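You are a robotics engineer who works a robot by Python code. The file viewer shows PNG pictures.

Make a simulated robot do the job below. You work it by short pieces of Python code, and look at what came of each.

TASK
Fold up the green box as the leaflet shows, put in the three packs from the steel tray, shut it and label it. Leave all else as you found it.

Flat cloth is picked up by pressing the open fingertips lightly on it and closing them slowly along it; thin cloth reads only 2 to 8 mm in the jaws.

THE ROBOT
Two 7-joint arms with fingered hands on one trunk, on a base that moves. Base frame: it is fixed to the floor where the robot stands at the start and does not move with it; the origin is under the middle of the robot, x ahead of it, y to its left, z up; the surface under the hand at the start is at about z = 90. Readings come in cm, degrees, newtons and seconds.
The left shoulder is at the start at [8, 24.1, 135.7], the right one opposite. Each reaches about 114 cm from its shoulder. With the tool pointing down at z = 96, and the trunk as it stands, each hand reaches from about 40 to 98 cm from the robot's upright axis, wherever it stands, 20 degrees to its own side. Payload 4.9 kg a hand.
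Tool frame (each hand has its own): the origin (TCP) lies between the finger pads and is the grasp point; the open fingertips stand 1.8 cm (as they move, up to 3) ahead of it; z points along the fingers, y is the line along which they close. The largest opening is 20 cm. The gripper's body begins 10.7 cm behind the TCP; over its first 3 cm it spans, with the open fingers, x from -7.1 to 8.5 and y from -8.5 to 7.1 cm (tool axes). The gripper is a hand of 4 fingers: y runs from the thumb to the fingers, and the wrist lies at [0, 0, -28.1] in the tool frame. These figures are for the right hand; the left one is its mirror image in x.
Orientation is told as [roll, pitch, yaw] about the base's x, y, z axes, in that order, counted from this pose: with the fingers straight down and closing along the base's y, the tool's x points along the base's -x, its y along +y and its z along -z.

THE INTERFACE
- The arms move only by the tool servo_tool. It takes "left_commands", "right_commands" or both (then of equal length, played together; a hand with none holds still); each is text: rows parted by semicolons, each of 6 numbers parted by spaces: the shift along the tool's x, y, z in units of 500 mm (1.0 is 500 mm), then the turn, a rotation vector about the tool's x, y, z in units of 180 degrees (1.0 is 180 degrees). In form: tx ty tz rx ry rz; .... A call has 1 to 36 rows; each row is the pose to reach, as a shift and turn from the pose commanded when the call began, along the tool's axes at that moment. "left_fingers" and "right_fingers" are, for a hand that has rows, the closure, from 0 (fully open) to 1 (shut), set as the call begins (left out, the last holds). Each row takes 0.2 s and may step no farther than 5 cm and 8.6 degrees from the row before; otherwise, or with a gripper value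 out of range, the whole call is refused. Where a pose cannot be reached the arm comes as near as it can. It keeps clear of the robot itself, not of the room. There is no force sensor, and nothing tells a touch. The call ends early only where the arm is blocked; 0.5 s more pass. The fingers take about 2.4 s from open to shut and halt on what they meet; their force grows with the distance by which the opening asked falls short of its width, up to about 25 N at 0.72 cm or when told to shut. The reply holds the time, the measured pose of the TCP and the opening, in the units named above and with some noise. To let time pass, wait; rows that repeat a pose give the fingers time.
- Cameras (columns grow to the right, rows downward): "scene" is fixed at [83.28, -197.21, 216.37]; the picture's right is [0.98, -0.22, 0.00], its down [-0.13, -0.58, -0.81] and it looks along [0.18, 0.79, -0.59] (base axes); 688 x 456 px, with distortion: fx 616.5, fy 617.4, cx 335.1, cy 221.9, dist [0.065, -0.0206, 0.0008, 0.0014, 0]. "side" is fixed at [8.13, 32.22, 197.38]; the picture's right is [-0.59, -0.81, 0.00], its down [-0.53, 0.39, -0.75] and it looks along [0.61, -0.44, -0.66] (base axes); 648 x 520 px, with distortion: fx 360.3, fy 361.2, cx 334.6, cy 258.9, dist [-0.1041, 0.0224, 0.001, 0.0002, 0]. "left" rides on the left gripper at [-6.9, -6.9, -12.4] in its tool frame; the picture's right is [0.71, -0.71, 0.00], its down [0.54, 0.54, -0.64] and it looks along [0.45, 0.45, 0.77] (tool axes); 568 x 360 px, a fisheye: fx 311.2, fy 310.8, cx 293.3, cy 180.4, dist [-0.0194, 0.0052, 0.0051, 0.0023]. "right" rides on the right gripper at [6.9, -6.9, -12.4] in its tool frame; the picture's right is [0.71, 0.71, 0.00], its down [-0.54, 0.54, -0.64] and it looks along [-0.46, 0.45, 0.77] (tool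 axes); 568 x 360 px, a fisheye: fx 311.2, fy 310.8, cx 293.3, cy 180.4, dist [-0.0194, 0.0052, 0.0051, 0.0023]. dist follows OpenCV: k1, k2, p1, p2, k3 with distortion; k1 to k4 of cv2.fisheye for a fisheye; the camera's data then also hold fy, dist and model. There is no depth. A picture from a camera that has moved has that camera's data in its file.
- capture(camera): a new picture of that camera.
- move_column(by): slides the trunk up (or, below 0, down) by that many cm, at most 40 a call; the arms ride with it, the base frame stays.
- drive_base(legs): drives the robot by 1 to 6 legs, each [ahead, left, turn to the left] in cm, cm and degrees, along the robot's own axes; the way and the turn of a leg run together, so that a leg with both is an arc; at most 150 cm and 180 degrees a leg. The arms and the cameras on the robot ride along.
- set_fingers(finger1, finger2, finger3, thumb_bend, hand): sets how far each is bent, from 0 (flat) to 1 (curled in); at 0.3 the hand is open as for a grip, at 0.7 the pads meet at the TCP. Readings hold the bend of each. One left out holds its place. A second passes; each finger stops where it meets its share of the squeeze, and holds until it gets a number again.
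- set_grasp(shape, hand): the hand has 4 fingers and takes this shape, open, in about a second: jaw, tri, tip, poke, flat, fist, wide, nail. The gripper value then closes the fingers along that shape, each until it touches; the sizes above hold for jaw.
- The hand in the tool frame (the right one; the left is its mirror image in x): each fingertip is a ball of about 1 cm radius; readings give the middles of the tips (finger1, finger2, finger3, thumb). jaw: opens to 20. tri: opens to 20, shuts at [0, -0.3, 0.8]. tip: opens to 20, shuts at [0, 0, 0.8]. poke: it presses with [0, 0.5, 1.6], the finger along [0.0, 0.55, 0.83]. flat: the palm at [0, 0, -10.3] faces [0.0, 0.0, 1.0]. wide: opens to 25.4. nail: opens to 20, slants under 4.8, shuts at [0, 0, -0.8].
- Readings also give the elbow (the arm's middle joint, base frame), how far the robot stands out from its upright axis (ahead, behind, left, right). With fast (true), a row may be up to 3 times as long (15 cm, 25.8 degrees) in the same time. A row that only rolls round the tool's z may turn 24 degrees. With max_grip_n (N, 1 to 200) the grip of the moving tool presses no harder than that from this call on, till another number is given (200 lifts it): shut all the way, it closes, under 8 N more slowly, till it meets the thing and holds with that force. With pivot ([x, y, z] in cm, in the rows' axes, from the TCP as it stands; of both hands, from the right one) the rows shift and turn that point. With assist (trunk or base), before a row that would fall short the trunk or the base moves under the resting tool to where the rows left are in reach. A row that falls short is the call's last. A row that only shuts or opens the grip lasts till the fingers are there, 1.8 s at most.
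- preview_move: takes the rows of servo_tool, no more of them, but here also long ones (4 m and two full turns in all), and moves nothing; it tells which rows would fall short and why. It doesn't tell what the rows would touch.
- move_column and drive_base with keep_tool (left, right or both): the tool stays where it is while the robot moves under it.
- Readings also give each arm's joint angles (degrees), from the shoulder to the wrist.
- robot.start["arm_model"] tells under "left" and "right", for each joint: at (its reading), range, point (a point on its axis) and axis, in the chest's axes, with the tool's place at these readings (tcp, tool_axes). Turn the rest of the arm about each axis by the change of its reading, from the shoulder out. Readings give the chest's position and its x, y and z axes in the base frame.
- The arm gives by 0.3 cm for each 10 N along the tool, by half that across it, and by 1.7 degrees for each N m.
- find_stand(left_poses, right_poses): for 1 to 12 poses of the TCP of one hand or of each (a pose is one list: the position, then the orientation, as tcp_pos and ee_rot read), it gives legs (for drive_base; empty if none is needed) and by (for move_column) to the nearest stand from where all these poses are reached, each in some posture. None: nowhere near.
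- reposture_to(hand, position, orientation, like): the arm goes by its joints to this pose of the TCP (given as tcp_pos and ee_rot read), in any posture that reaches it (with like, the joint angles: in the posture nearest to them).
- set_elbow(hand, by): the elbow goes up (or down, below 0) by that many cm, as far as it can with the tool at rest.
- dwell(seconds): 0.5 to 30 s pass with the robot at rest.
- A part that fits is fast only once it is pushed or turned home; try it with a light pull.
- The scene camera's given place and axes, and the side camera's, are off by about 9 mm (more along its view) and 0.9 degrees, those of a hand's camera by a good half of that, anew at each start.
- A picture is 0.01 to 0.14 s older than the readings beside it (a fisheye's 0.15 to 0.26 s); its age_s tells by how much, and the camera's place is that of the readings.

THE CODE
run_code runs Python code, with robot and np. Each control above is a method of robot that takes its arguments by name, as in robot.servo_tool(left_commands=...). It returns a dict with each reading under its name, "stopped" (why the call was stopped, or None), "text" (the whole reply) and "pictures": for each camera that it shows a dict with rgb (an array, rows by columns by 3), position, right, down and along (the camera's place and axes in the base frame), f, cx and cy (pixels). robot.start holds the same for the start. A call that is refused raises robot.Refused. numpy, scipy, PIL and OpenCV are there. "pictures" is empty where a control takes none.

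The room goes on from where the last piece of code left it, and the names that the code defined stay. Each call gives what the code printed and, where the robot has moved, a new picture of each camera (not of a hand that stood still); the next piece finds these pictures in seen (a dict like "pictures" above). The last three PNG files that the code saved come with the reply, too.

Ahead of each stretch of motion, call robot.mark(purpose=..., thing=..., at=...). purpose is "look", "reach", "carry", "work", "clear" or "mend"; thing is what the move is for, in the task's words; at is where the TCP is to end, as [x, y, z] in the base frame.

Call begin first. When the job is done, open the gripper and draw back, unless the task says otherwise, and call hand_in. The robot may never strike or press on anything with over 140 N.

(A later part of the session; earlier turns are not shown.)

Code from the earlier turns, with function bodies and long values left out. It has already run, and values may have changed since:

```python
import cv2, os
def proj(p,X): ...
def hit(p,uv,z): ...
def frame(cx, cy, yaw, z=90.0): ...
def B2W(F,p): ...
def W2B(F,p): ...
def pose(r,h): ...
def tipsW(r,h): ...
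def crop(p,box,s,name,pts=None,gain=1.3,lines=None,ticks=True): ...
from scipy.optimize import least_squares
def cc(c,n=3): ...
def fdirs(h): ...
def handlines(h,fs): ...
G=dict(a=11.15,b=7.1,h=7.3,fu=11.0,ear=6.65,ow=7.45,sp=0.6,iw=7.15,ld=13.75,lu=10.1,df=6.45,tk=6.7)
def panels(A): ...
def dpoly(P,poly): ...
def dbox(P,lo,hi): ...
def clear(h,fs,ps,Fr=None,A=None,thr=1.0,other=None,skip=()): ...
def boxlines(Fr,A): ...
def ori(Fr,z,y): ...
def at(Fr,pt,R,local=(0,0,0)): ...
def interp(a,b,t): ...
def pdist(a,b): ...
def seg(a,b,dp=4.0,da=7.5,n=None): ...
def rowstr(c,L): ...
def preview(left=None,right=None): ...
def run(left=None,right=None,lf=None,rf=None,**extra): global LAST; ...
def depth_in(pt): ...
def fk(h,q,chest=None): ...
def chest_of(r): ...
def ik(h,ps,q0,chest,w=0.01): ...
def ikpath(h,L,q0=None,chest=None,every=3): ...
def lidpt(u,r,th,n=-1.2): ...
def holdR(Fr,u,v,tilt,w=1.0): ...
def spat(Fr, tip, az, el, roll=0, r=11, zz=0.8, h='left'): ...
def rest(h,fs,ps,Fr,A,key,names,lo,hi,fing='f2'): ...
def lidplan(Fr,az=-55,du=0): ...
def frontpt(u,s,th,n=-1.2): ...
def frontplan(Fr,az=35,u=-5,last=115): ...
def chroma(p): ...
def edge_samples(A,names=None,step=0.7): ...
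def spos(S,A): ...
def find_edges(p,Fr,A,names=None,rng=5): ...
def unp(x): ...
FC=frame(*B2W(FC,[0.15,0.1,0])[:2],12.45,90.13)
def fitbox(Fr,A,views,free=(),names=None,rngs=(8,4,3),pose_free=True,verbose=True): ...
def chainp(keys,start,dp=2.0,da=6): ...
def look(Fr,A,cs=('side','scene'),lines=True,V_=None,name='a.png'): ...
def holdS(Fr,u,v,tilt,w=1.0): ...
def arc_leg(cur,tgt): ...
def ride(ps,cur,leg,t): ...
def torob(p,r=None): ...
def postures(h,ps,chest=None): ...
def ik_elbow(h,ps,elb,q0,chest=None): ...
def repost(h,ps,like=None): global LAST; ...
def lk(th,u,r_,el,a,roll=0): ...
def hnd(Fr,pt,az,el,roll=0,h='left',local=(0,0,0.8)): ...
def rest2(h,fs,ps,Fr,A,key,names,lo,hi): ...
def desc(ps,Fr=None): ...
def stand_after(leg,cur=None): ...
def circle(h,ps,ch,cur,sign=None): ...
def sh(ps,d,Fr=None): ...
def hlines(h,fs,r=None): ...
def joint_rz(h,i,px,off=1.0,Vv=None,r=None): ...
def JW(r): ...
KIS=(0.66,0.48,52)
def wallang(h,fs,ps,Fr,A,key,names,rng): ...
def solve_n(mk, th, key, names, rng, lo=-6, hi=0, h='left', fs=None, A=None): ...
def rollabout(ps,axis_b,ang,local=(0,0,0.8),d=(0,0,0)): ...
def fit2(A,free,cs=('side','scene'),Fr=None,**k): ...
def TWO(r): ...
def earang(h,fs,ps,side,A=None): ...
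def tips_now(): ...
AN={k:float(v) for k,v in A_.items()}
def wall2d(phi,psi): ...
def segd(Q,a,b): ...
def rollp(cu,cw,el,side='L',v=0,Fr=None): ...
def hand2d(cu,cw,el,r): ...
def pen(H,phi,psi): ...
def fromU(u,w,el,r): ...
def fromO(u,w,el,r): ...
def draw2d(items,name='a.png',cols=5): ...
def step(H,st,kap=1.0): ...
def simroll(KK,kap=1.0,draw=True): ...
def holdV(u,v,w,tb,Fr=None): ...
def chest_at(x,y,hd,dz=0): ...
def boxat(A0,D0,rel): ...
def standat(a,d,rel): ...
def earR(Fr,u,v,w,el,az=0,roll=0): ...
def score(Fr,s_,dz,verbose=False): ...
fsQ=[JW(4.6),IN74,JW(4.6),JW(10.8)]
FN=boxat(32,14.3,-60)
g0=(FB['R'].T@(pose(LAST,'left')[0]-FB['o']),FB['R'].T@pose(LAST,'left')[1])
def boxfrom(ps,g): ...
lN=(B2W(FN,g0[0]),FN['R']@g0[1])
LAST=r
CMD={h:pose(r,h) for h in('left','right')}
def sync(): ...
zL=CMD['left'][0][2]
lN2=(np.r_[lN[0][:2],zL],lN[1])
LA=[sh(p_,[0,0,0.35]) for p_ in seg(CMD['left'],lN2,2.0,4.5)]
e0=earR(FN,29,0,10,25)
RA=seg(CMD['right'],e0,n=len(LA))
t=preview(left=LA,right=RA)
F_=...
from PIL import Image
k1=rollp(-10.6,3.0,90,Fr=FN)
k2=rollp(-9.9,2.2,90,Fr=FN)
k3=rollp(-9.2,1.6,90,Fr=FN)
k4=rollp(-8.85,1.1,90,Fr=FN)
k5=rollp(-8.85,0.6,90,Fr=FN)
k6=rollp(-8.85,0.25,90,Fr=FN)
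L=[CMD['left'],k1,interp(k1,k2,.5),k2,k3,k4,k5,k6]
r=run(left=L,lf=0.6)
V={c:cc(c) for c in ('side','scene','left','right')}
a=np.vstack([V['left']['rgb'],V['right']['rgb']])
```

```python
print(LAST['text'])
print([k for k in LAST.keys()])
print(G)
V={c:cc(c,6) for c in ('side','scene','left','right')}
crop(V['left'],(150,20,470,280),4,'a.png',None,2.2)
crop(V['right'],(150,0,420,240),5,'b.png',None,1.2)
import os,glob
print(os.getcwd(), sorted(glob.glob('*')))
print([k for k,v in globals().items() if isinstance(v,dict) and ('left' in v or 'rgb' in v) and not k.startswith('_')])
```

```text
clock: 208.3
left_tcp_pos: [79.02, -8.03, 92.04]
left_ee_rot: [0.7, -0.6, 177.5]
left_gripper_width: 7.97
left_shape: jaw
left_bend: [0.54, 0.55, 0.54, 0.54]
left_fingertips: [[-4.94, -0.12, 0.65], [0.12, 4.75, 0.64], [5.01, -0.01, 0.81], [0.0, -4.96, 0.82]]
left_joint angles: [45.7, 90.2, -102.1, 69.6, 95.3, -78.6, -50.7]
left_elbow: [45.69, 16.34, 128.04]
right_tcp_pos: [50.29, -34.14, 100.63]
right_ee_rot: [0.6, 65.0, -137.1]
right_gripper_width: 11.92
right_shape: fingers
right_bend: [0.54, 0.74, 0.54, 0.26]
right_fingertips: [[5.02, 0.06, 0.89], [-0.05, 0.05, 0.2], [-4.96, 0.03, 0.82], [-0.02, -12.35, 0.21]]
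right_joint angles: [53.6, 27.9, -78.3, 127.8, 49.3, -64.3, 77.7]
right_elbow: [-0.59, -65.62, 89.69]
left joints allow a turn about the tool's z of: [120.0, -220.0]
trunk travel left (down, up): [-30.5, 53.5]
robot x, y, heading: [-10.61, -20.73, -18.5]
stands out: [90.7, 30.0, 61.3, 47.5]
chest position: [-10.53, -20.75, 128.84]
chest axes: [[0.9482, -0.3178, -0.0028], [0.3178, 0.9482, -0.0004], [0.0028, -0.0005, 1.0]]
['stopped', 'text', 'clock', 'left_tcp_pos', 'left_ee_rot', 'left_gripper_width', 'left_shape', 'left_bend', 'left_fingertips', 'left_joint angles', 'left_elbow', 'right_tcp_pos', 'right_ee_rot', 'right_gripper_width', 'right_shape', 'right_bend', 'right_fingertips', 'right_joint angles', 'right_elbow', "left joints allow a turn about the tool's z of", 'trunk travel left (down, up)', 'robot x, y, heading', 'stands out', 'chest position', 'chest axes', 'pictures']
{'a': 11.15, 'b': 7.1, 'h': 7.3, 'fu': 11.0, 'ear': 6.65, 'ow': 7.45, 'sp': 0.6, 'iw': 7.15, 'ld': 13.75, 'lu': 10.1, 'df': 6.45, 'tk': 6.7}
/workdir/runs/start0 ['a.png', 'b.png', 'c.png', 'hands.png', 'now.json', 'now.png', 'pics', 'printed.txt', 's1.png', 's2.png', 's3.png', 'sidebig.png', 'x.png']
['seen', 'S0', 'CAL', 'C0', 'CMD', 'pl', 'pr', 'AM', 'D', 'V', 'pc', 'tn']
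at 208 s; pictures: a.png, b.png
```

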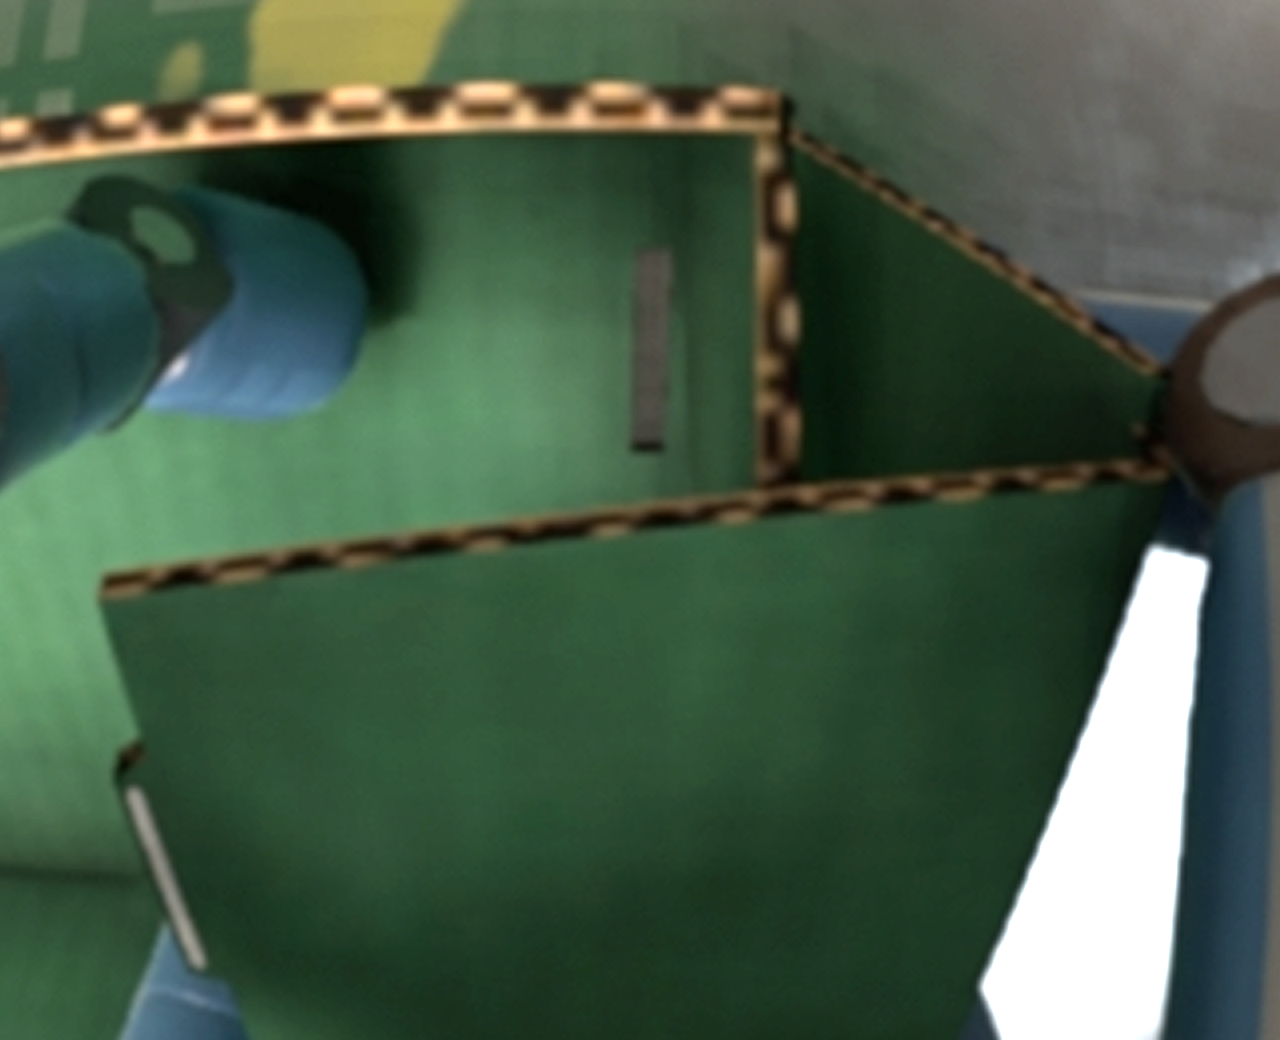

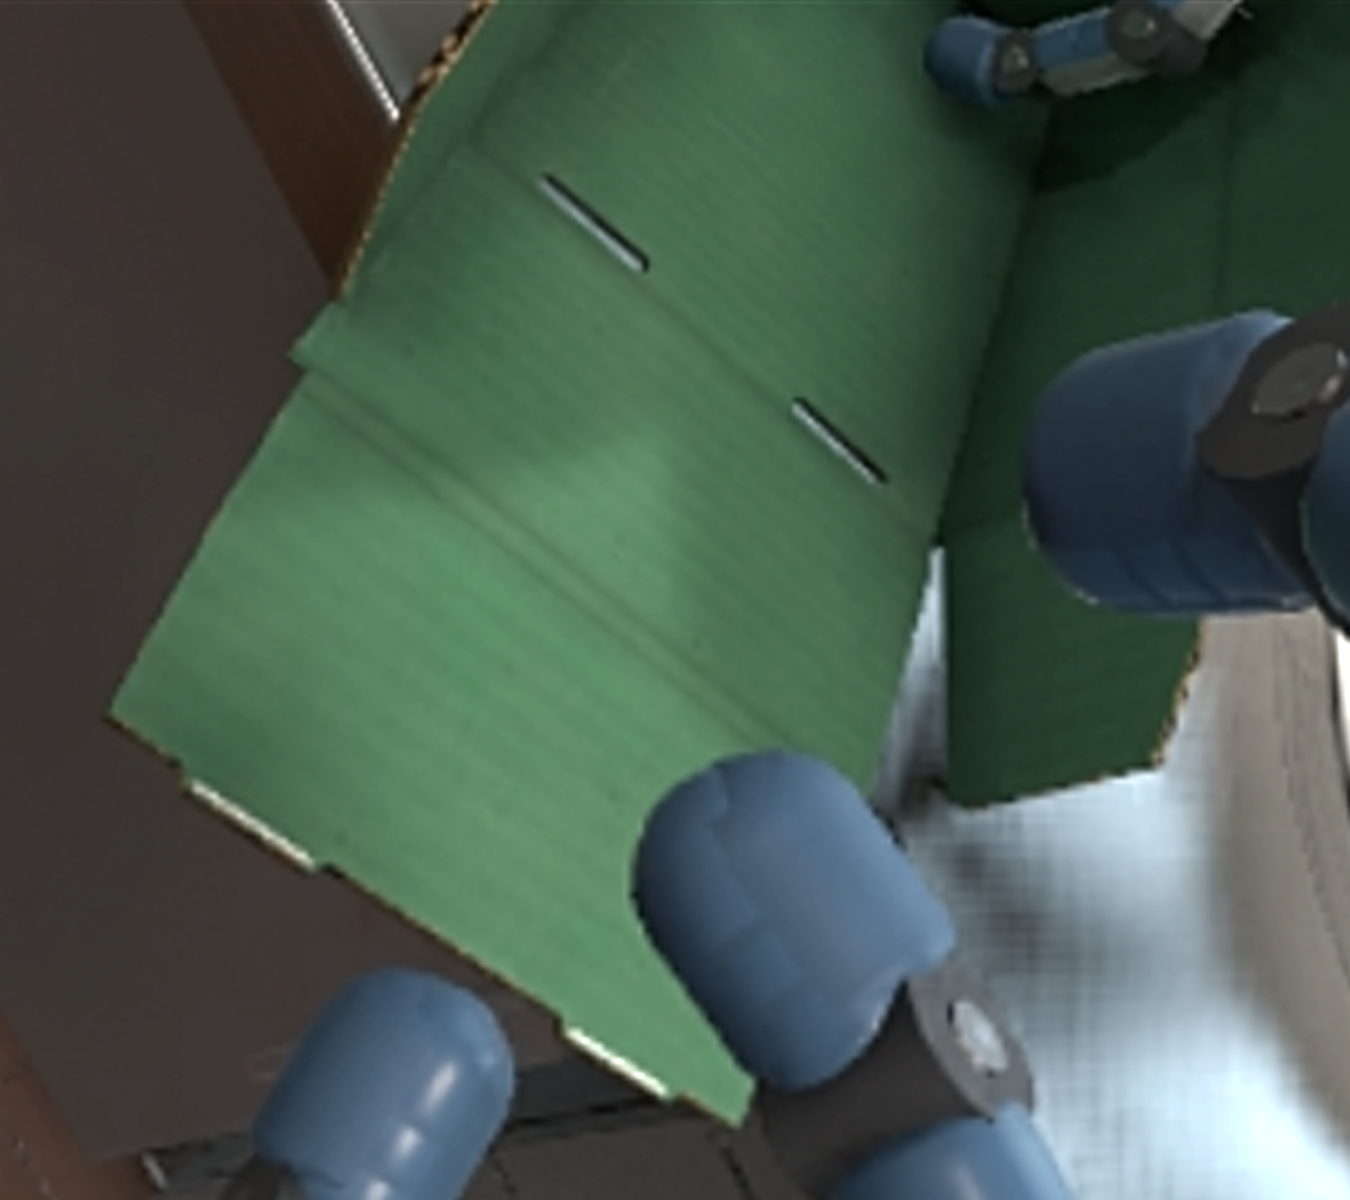

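```python
def P_(c,box,s,xy): return np.array(xy,float)/s+np.array(box[:2])-0.5+0.5/s
bl=(150,20,470,280); br=(150,0,420,240)
for nm,xy in dict(s00=(635,247),s01=(673,247),s10=(631,449),s11=(664,449),hinge=(686,350)).items():
    print(nm,W2B(FN,hit(V['left'],P_('left',bl,4,xy),90.4)))
for nm,xy in dict(sF0=(543,178),sF1=(645,267),sB0=(796,403),sB1=(882,481),iF=(110,712),iB=(742,1122),oF=(290,353),t0=(190,785),t1=(315,865),t2=(567,1030),t3=(666,1092),hB=(935,540),hF=(470,143)).items():
    print(nm,W2B(FN,hit(V['right'],P_('right',br,5,xy),90.4)))
A1={**AN,'oL':70,'iL':110}
F_,A_=fit2(A1,['B','lid','eBR','dR'],Fr=F_,names=['oR','iR','lid','tk','dR','eBR','eFR'])
look(F_,A_,name='x.png')
crop(V['left'],(0,0,568,360),2.5,'a.png',None,2.0,boxlines(F_,A_)); crop(V['right'],(100,0,568,300),3,'b.png',None,1.3,boxlines(F_,A_))
import os; print(sorted(os.listdir('pics'))[-12:], len(os.listdir('pics')))
```

```text
s00 [[-9.6  -4.35  0.1 ]]
s01 [[-10.04  -4.36   0.1 ]]
s10 [[-9.67 -1.51  0.1 ]]
s11 [[-10.09  -1.52   0.1 ]]
hinge [[-10.28  -2.98   0.1 ]]
sF0 [[11.8  -3.94  0.1 ]]
sF1 [[11.8  -1.01  0.1 ]]
sB0 [[11.77  3.57  0.1 ]]
sB1 [[11.68  6.37  0.1 ]]
iF [[27.37 -4.92  0.1 ]]
iB [[27.08  8.09  0.1 ]]
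oF [[19.86 -5.81  0.1 ]]
t0 [[27.6 -3.3  0.1]]
t1 [[27.51 -0.98  0.1 ]]
t2 [[27.45  4.13  0.1 ]]
t3 [[27.41  6.36  0.1 ]]
hB [[11.88  8.29  0.1 ]]
hF [[12.47 -5.61  0.1 ]]
fit [128, 104] med 0.28 [ 72.3  -15.27 -46.16] {'B': np.float64(72.8), 'lid': np.float64(21.1), 'eBR': np.float64(-17.7), 'dR': np.float64(9.5)}
['903_right.json', '903_right.png', '904_right.json', '904_right.png', '905_right.json', '905_right.png', '906_right.json', '906_right.png', '907_right.json', '907_right.png', '908_right.json', '908_right.png'] 2004
at 208 s; pictures: x.png, a.png, b.png
```

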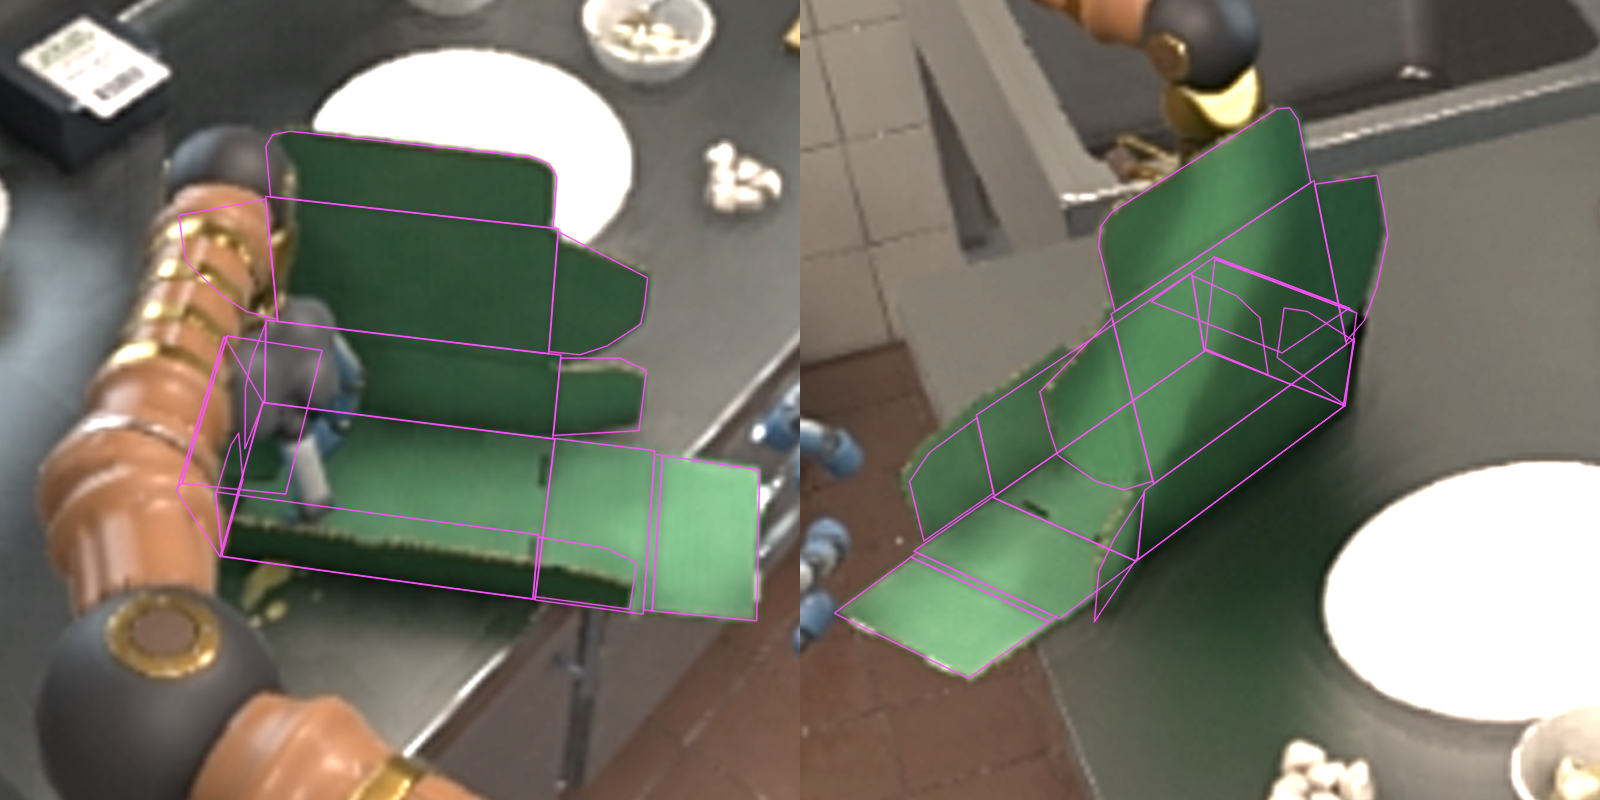

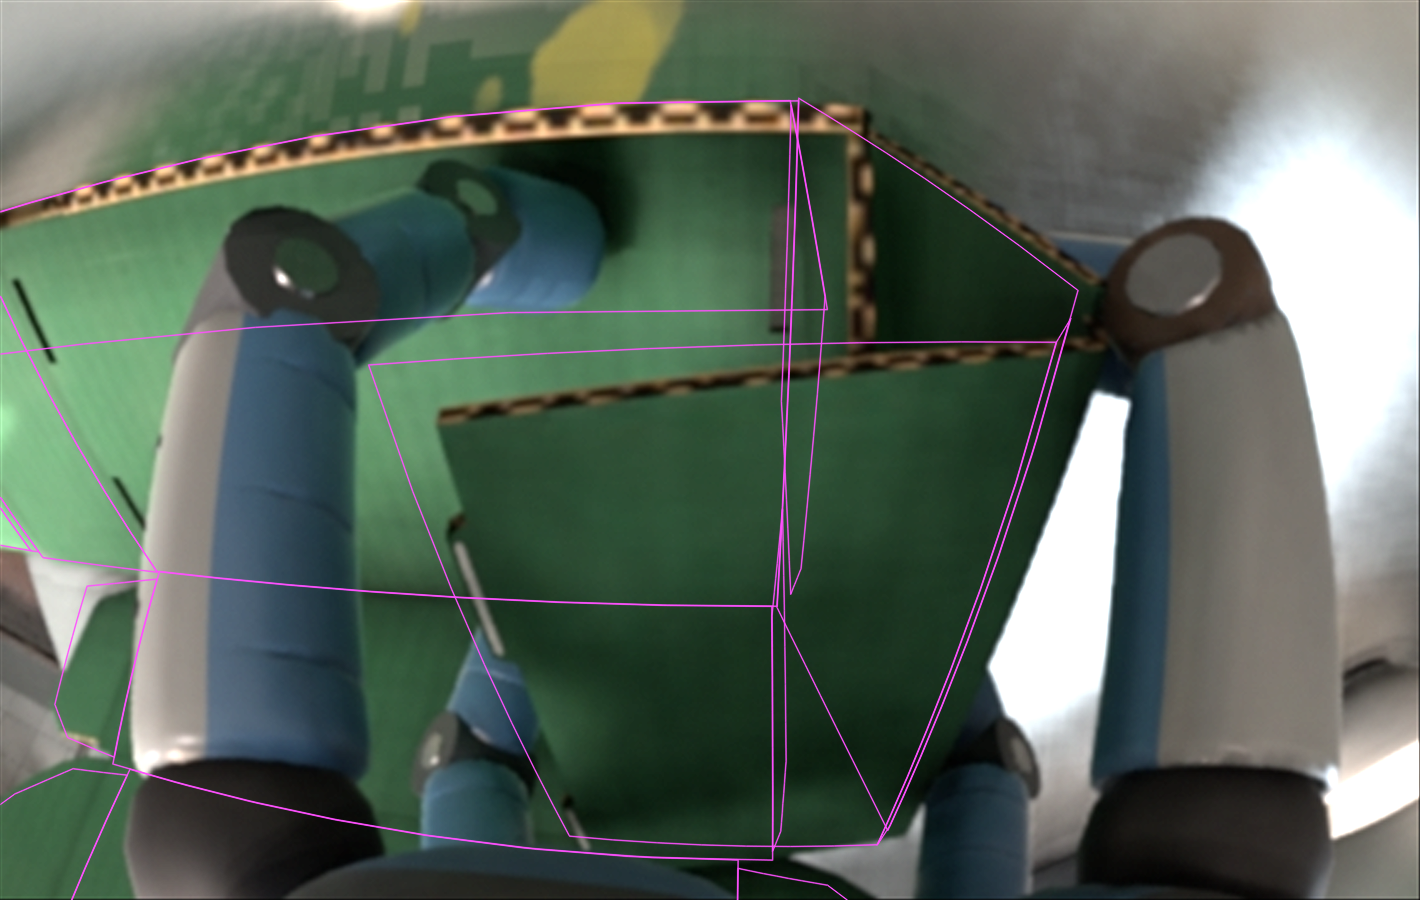

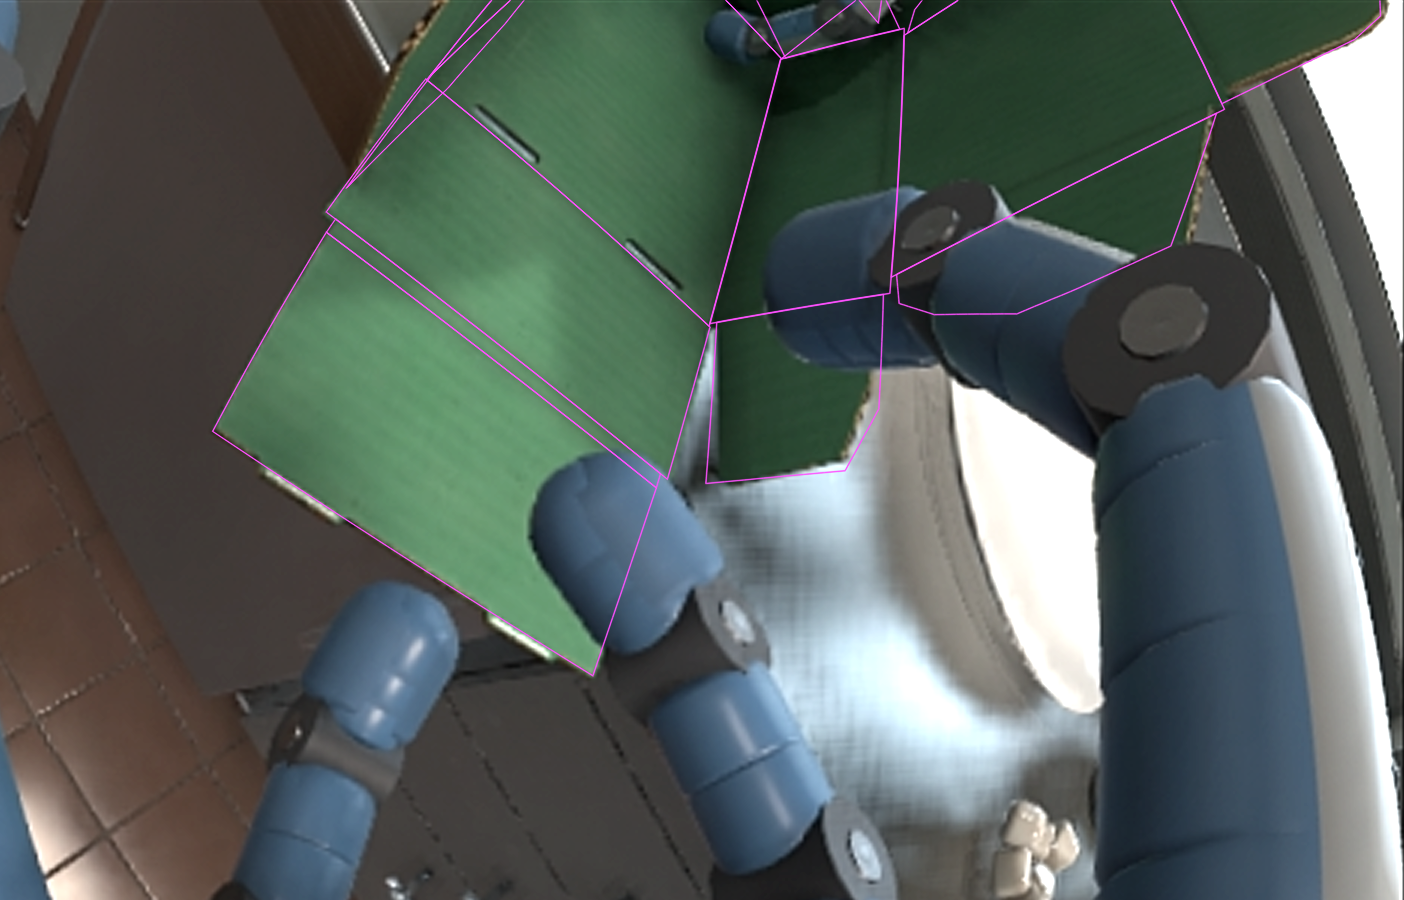

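```python
for F_a in (77,80,83):
    print(F_a, clear('left',[JW(5)]*4,pose(LAST,'left'),F_,{**A_,'F':F_a,'B':78,'lid':15,'oL':68,'iL':108},thr=1.6))
crop(V['side'],(290,250,430,375),9,'a.png',None,2.0); crop(V['scene'],(120,130,260,280),8,'b.png',None,2.0)
```

```text
77 {'counter': (0.03, 'f3d'), 'base': (-0.11, 'f0d'), 'F': (0.94, 'f0p'), 'eFL': (1.37, 'f3d'), 'eBL': (1.22, 'f2d'), 'oL': (0.36, 'f2m'), 'sL': (0.37, 'f2p'), 'iL': (0.56, 'f2p')}
80 {'counter': (0.03, 'f3d'), 'base': (-0.11, 'f0d'), 'F': (0.6, 'f0p'), 'eFL': (1.37, 'f3d'), 'eBL': (1.22, 'f2d'), 'oL': (0.36, 'f2m'), 'sL': (0.37, 'f2p'), 'iL': (0.56, 'f2p')}
83 {'counter': (0.03, 'f3d'), 'base': (-0.11, 'f0d'), 'F': (0.24, 'f0p'), 'eFL': (1.37, 'f3d'), 'eBL': (1.22, 'f2d'), 'oL': (0.36, 'f2m'), 'sL': (0.37, 'f2p'), 'iL': (0.56, 'f2p')}
at 208 s; pictures: a.png, b.png
```

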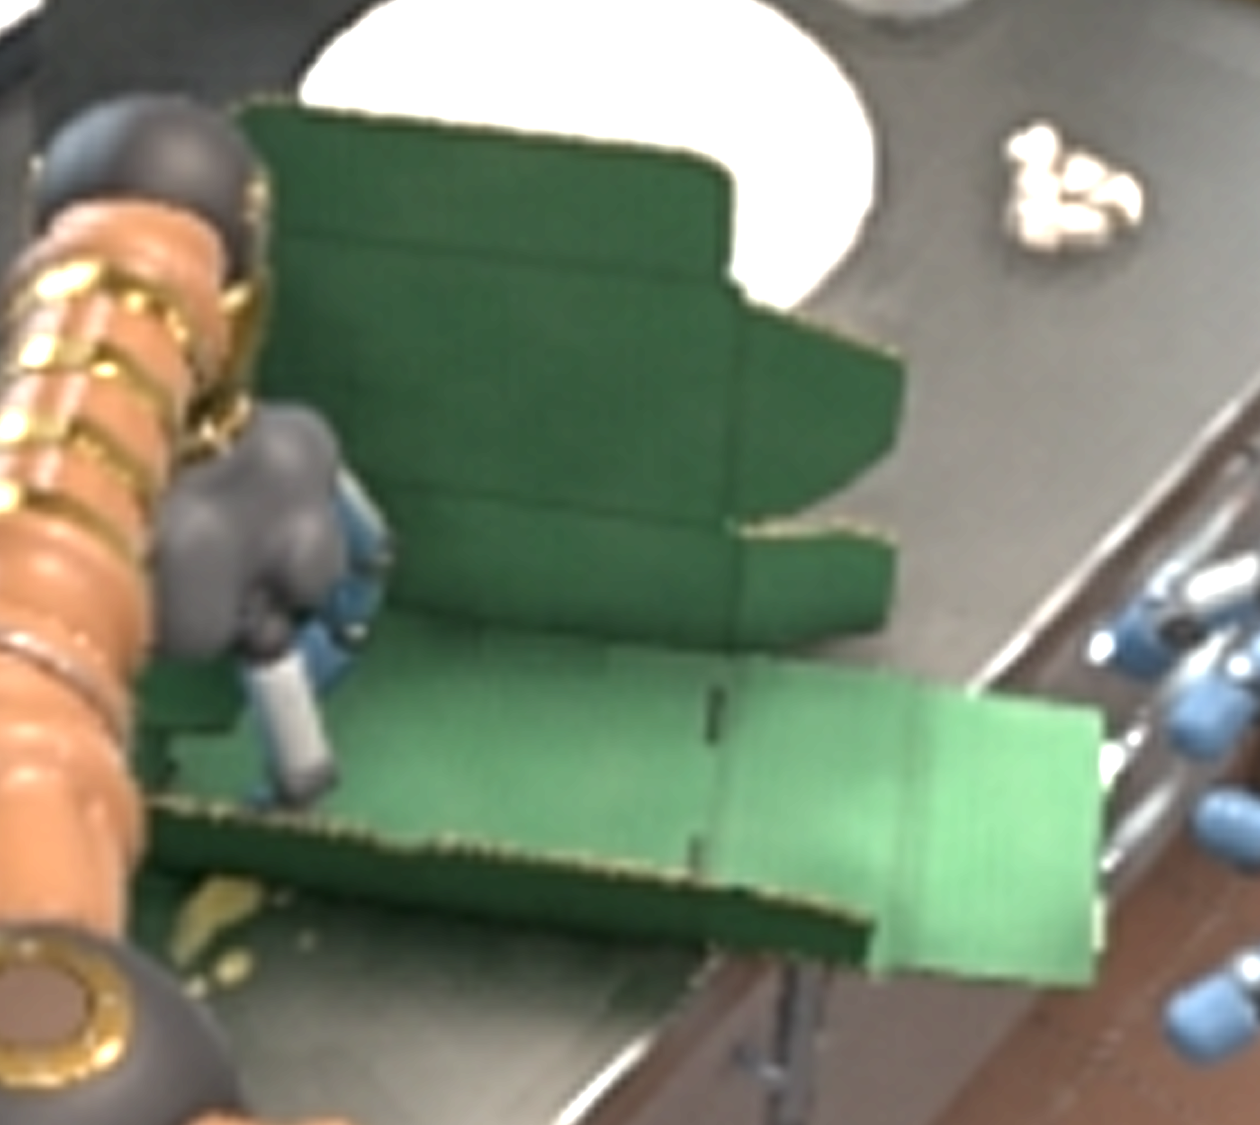

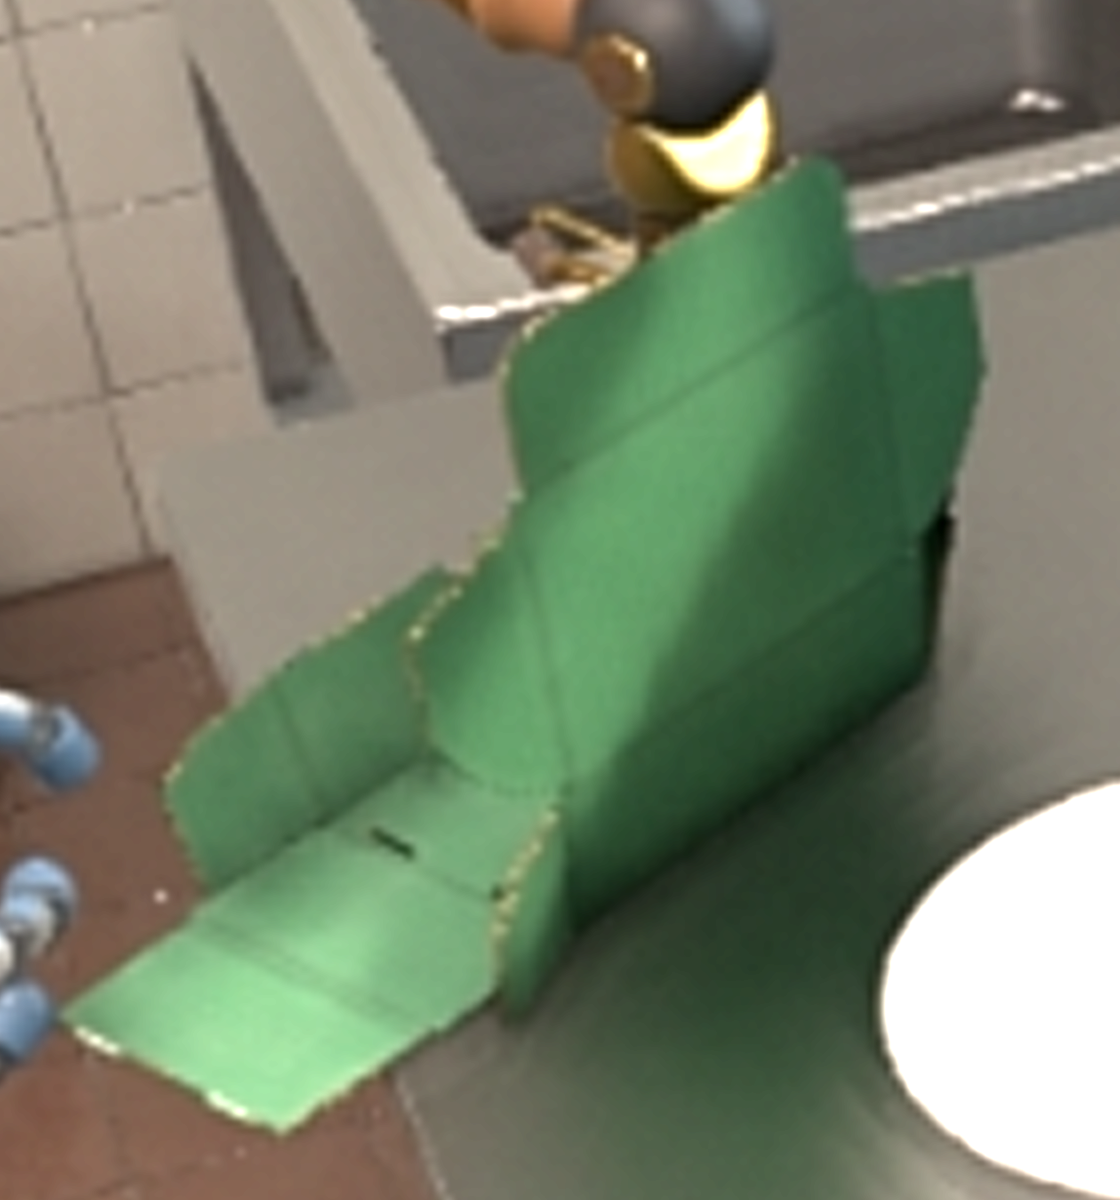

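```python
def pfit(obs,A,free,Fr,pose_free=True):
    x=np.r_[Fr['o'][:2],Fr['yaw'],[A.get(k,0) for k in free]]; x00=x.copy()
    def un(x): return (frame(x[0],x[1],x[2],Fr['o'][2]) if pose_free else Fr),{**A,**dict(zip(free,x[3:]))}
    def f(x):
        F1,A1=un(x); pl=panels(A1); r=[]
        for c,uv,(k,i) in obs:
            X=B2W(F1,pl[k][i] if isinstance(k,str) else np.array(i,float)); d=np.linalg.norm(X-V[c]['position'])
            r.append((np.ravel(proj(V[c],X))-uv)*d/V[c]['f'])
        return np.concatenate(r+[(x-x00)*0.003])
    s=least_squares(f,x,loss='soft_l1',f_scale=0.2)
    print(np.round(s.x[:3],2),dict(zip(free,np.round(s.x[3:],1)))); print(np.round(s.fun[:2*len(obs)].reshape(-1,2),2).tolist())
    return un(s.x)
def O(c,org,s,L): return [(c,np.array(xy,float)/s+org,k) for xy,k in L]
obs=O('side',(290,250),9,[((730,278),('tk',1)),((738,527),('B',2)),((735,652),('B',1)),((1103,712),('iR',2)),((1093,982),('iR',3)),((872,922),('eFR',2))])
obs+=O('scene',(120,130),8,[((280,675),('F',2)),((328,818),('F',1)),((163,792),('eFR',2)),((205,888),('eFR',1)),((62,1020),('iR',3)),((283,1133),('iR',2)),((570,788),('B',2)),((575,930),('B',1)),((922,685),('B',0)),((522,495),('tk',1)),((865,285),('tk',0))])
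obs+=O('left',(0,0),2.5,[((868,113),('F',3)),((438,415),('iL',3)),((1105,340),('iL',0)),((1105,290),('oL',3))])
obs+=O('left',(150,20),4,[((654,247),(0,[-10.62,-5.15,0.1])),((647,449),(0,[-10.62,-2.3,0.1]))])
obs+=O('right',(150,0),5,[((110,712),('iR',3)),((742,1122),('iR',2)),((290,353),('oR',3)),((543,178),(0,[10.62,-5.15,0.1])),((882,481),(0,[10.62,5.15,0.1])),((958,803),('eBR',1)),((1158,765),('eBR',2))])
F_,A_=pfit(obs,{**A_,'F':80,'B':78,'lid':15},['F','B','lid','oL','iL','eFR','eBR'],F_)
fl=sorted(glob.glob('pics/*_left.png'),key=lambda s:int(os.path.basename(s).split('_')[0]))
import json as _j
prev=None
for f in fl[-60:]:
    d=_j.load(open(f[:-3]+'json')); 
    key=np.round(d.get('position',[0,0,0]),0).tolist()
    if key!=prev: print(f,key,list(d.keys()) if prev is None else '')
    prev=key
```

```text
[ 72.55 -15.3  -46.31] {'F': np.float64(75.6), 'B': np.float64(82.2), 'lid': np.float64(8.1), 'oL': np.float64(65.4), 'iL': np.float64(108.6), 'eFR': np.float64(-1.4), 'eBR': np.float64(-21.1)}
[[-0.1, -0.1], [0.07, -0.24], [-0.32, 0.09], [-0.17, -0.04], [-0.02, -0.01], [0.04, -0.16], [-0.64, -0.16], [-0.01, 0.06], [-0.27, -0.27], [-0.04, 0.27], [-0.28, -0.1], [-0.02, -0.18], [-0.42, 0.34], [-0.2, -0.08], [-0.06, -0.77], [0.14, 0.1], [-0.26, -0.24], [-0.11, 0.18], [-0.13, -0.04], [0.06, 0.14], [0.22, 0.14], [-0.14, 0.11], [-0.13, 0.11], [0.09, 0.01], [0.04, -0.02], [0.25, -0.04], [0.2, -0.06], [0.16, -0.18], [-0.1, 0.05], [0.23, -0.14]]
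pics/694_left.png [51.0, 12.0, 106.0] ['position', 'right', 'down', 'along', 'f', 'cx', 'cy', 'fy', 'dist', 'model', 'age_s']
pics/707_left.png [52.0, 29.0, 111.0] 
pics/718_left.png [52.0, 19.0, 107.0] 
pics/730_left.png [51.0, 19.0, 107.0] 
pics/744_left.png [50.0, 19.0, 105.0] 
pics/761_left.png [44.0, 22.0, 103.0] 
pics/776_left.png [54.0, 4.0, 108.0] 
pics/788_left.png [54.0, 4.0, 107.0] 
pics/803_left.png [54.0, 4.0, 106.0] 
pics/852_left.png [74.0, 0.0, 106.0] 
pics/878_left.png [73.0, -1.0, 104.0]
at 208 s; pictures: none, as the robot has not moved
```

```python
ims=[]
for n in (776,788,803,852):
    fs_=[f for f in fl if n<=int(os.path.basename(f).split('_')[0])<=n+11]
    a=np.mean([np.array(Image.open(f).convert('RGB'),float) for f in fs_],0)
    ims.append(cv2.resize(np.clip(a[0:360,230:380]*2.6,0,255).astype(np.uint8),None,fx=3,fy=3,interpolation=cv2.INTER_CUBIC)); print(n,len(fs_))
Image.fromarray(np.hstack(ims)).save('a.png')
```

```text
776 4
788 3
803 6
852 4
at 208 s; pictures: a.png
```

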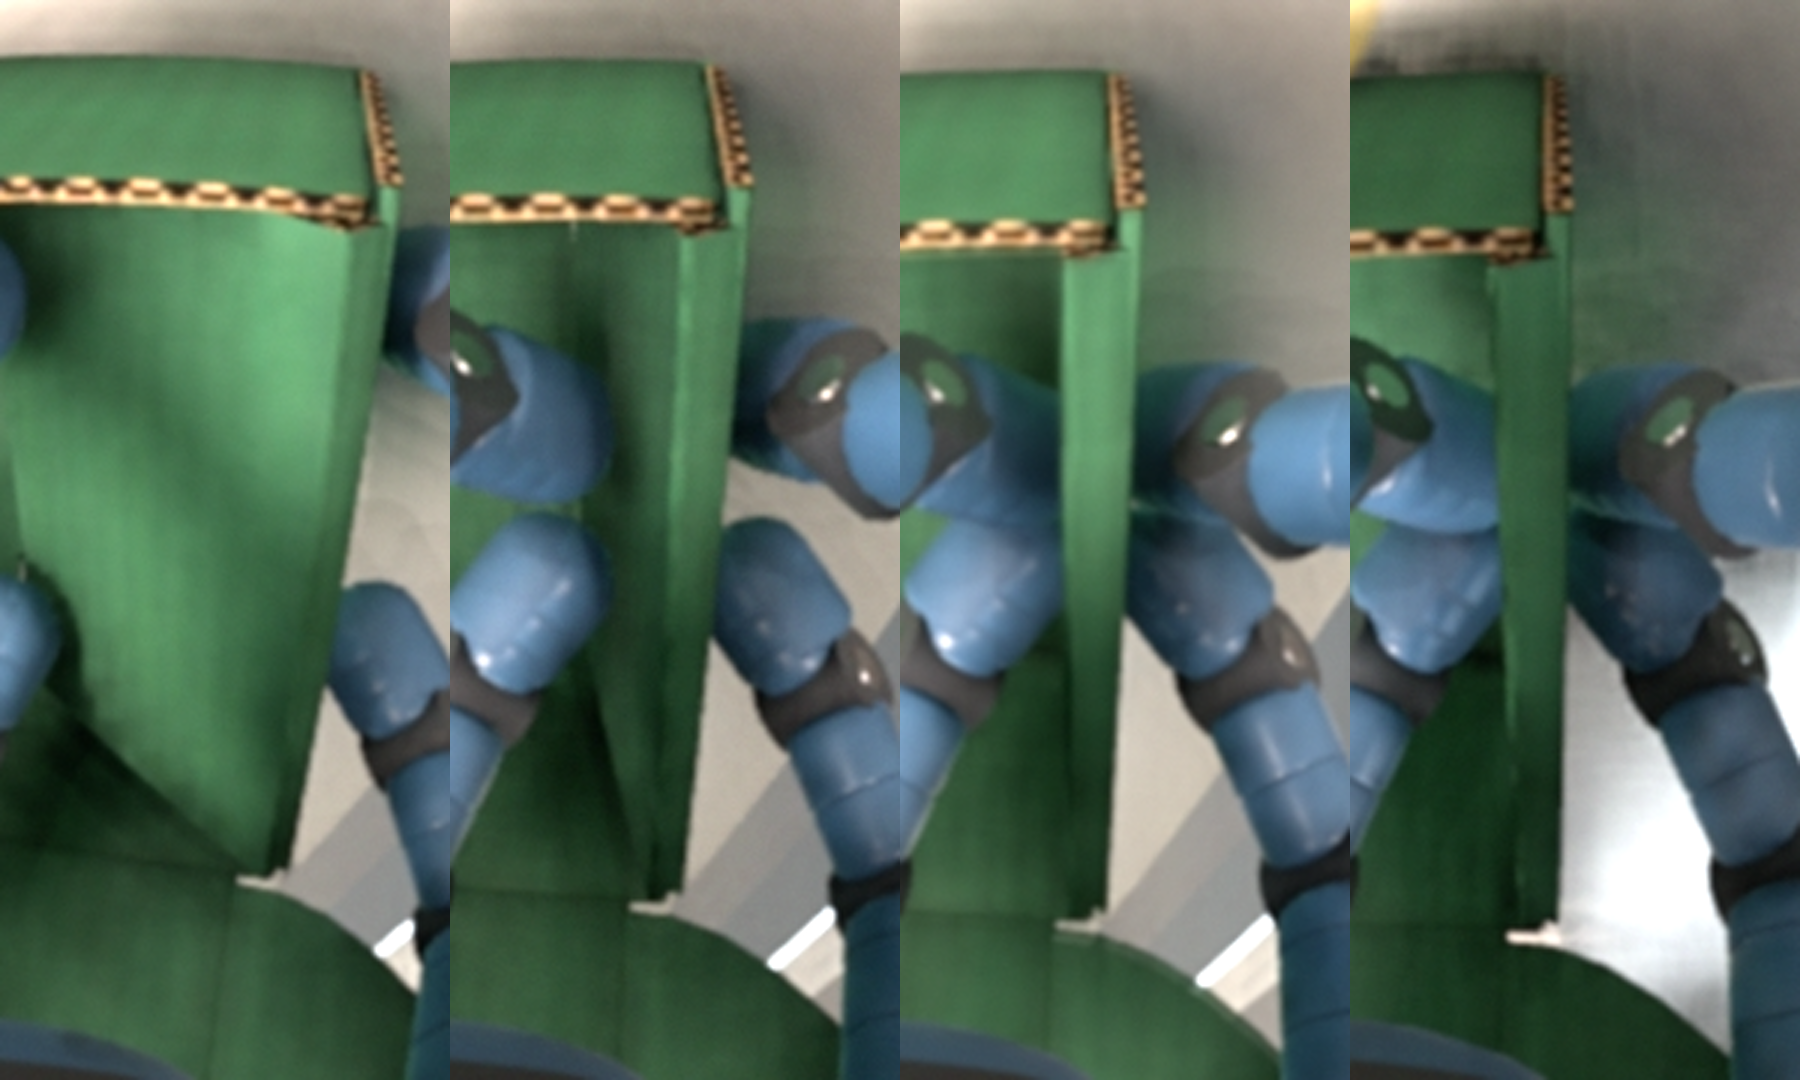

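```python
FB=F_; AN={**A_,'dR':0}
print(FB['o'],FB['yaw'],AN)
for Fa,Ba in((76,82),(85,88),(88,90),(90,90)):
    print(Fa,Ba,clear('left',[JW(5)]*4,pose(LAST,'left'),FB,{**AN,'F':Fa,'B':Ba},thr=1.2,skip=('counter','base','oL','sL','iL')))
def TW(r1,r2=None): return [KIS,JW(r1),KIS,JW(r2 or r1)]
print(desc(CMD['right']))
for k in [earR(FB,21,0.8,5.5,28),earR(FB,17.5,0.8,3.8,30),earR(FB,15.6,0.6,3.4,30)]:
    print(clear('right',TW(11.8,12.3),k,FB,AN,thr=2))
A2={**AN,'F':87,'B':89}
for u,w,el,r in[(15.6,3.4,30,7),(15.6,3.4,30,4.3),(14,3.4,31,4.3),(13,3.4,32,4.3),(13,3.4,32,2.2),(11,3.4,33,2.2),(9,3.5,34,2.2),(7,3.6,35,2.2),(6,3.6,35,2.2),(5,3.6,35,2.2)]:
    k=earR(FB,u,0,w,el); print(u,r,[e[:3:2] for e in earang('right',TW(r),k,'R',A2)],clear('right',TW(r),k,FB,A2,thr=1,skip=('eFR','eBR'),other=('left',[JW(5)]*4,CMD['left'])))
```

```text
[ 72.55 -15.3   90.3 ] -46.3134508768104 {'B': np.float64(82.23136175257035), 'lid': np.float64(8.104011902416037), 'F': np.float64(75.55530826270257), 'eBL': 90, 'eBR': np.float64(-21.07217334300502), 'eFL': 90, 'eFR': np.float64(-1.4364515832368356), 'dL': 1.5940741752597047, 'dR': 0, 'oL': np.float64(65.38098209760732), 'iL': np.float64(108.55533761386656)}
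76 82 {'F': (0.86, 'f0p'), 'eFL': (1.2, 'f3d'), 'eBL': (1.05, 'f2d')}
85 88 {'F': (-0.2, 'f0p'), 'eFL': (1.19, 'f3d'), 'eBL': (1.04, 'f2d'), 'lid': (0.15, 'body'), 'dL': (0.18, 'body')}
88 90 {'F': (-0.56, 'f0p'), 'eFL': (1.19, 'f3d'), 'B': (1.02, 'f1p'), 'eBL': (1.04, 'f2d'), 'lid': (-0.44, 'body'), 'dL': (-0.4, 'body'), 'tk': (0.93, 'wrist')}
90 90 {'F': (-0.8, 'f0p'), 'eFL': (1.19, 'f3d'), 'B': (1.02, 'f1p'), 'eBL': (1.04, 'f2d'), 'lid': (-0.44, 'body'), 'dL': (-0.4, 'body'), 'tk': (0.93, 'wrist')}
tip [28.2 -1.8 10. ] az 179 el 25 y [0.02 1.   0.  ]
{}
{'eFR': (1.91, 'f3d'), 'eBR': (1.46, 'f1d'), 'oR': (1.86, 'f2d'), 'sR': (1.63, 'f2m'), 'iR': (1.18, 'f2p')}
{'counter': (1.56, 'f2d'), 'eFR': (1.28, 'f3m'), 'eBR': (0.86, 'f1m'), 'oR': (0.85, 'f2m'), 'sR': (0.85, 'f2m'), 'iR': (0.78, 'f2p')}
15.6 7 [(18, 'f3d'), (17, 'f1d')] {'oR': (0.85, 'f2m'), 'sR': (0.85, 'f2m'), 'iR': (0.78, 'f2p')}
15.6 4.3 [(46, 'f3d'), (45, 'f1d')] {'oR': (0.85, 'f2m'), 'sR': (0.85, 'f2m'), 'iR': (0.78, 'f2p')}
14 4.3 [(61, 'f3d'), (71, 'f0d')] {'oR': (0.9, 'f2m'), 'sR': (0.93, 'f2m'), 'iR': (0.9, 'f2p')}
13 4.3 [(82, 'f0d'), (82, 'f0d')] {'oR': (0.96, 'f2m')}
13 2.2 [(82, 'f0d'), (82, 'f0d')] {'oR': (0.96, 'f2m')}
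11 2.2 [(104, 'f3d'), (104, 'f1d')] {}
9 2.2 [(124, 'f3d'), (125, 'f1d')] {'dR': (0.84, 'body')}
7 2.2 [(141, 'f3m'), (None, 'f1p')] {'F': (0.19, 'f3p'), 'B': (-0.03, 'f1p'), 'lid': (0.63, 'f1p'), 'dR': (-0.03, 'body')}
6 2.2 [(174, 'f3p'), (None, 'f1p')] {'F': (0.12, 'f3p'), 'B': (-0.11, 'f1p'), 'lid': (0.09, 'f1p'), 'dR': (-0.22, 'body')}
5 2.2 [(178, 'f3p'), (None, 'f1p')] {'F': (0.12, 'f3p'), 'B': (-0.11, 'f1p'), 'lid': (-0.03, 'f1p'), 'dR': (-0.28, 'body')}
at 208 s; pictures: none, as the robot has not moved
```

```python
k1=earR(FB,22,0.5,6.0,28); k2=earR(FB,18,0.6,3.9,30); k3=earR(FB,15.6,0.6,3.4,30)
L=chainp([k1,k2,k3],CMD['right'],dp=1.6)
print(preview(right=L)[:400])
robot.mark(purpose='reach',thing='green box: the two right ears',at=list(k3[0]))
r=robot.set_fingers(finger1=0.72,finger2=0.25,finger3=0.72,thumb_bend=0.27,hand='right'); print(r['right_bend'])
r=run(right=L); print(r['right_bend'],W2B(FB,tipsW(r,'right')))
V={c:cc(c) for c in ('side','scene','left','right')}
look(FB,AN,name='x.png'); crop(V['right'],(0,0,568,360),2.5,'b.png',None,1.3,boxlines(FB,AN))
```

```text
every row is in reach
right fingertips at the last pose, as now bent (base frame): [[63.6, -24.7, 98.0], [61.4, -26.9, 94.0], [59.9, -28.2, 89.3], [52.8, -17.9, 93.9]]
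[0.68, 0.44, 0.68, 0.29]
right err [ 0.09  0.06 -0.02] 0.2 pos [ 61.27 -26.92  94.08] j [30.4, 37.1, -71.0, 107.0, 46.2, -55.1, 82.0]
[0.71, 0.25, 0.71, 0.29] [[ 15.15   0.59   4.2 ]
 [ 15.83  12.31   3.66]
 [ 15.95   0.64   2.81]
 [ 15.77 -11.42   3.53]]
at 213 s; pictures: scene, right, side, x.png, b.png
```

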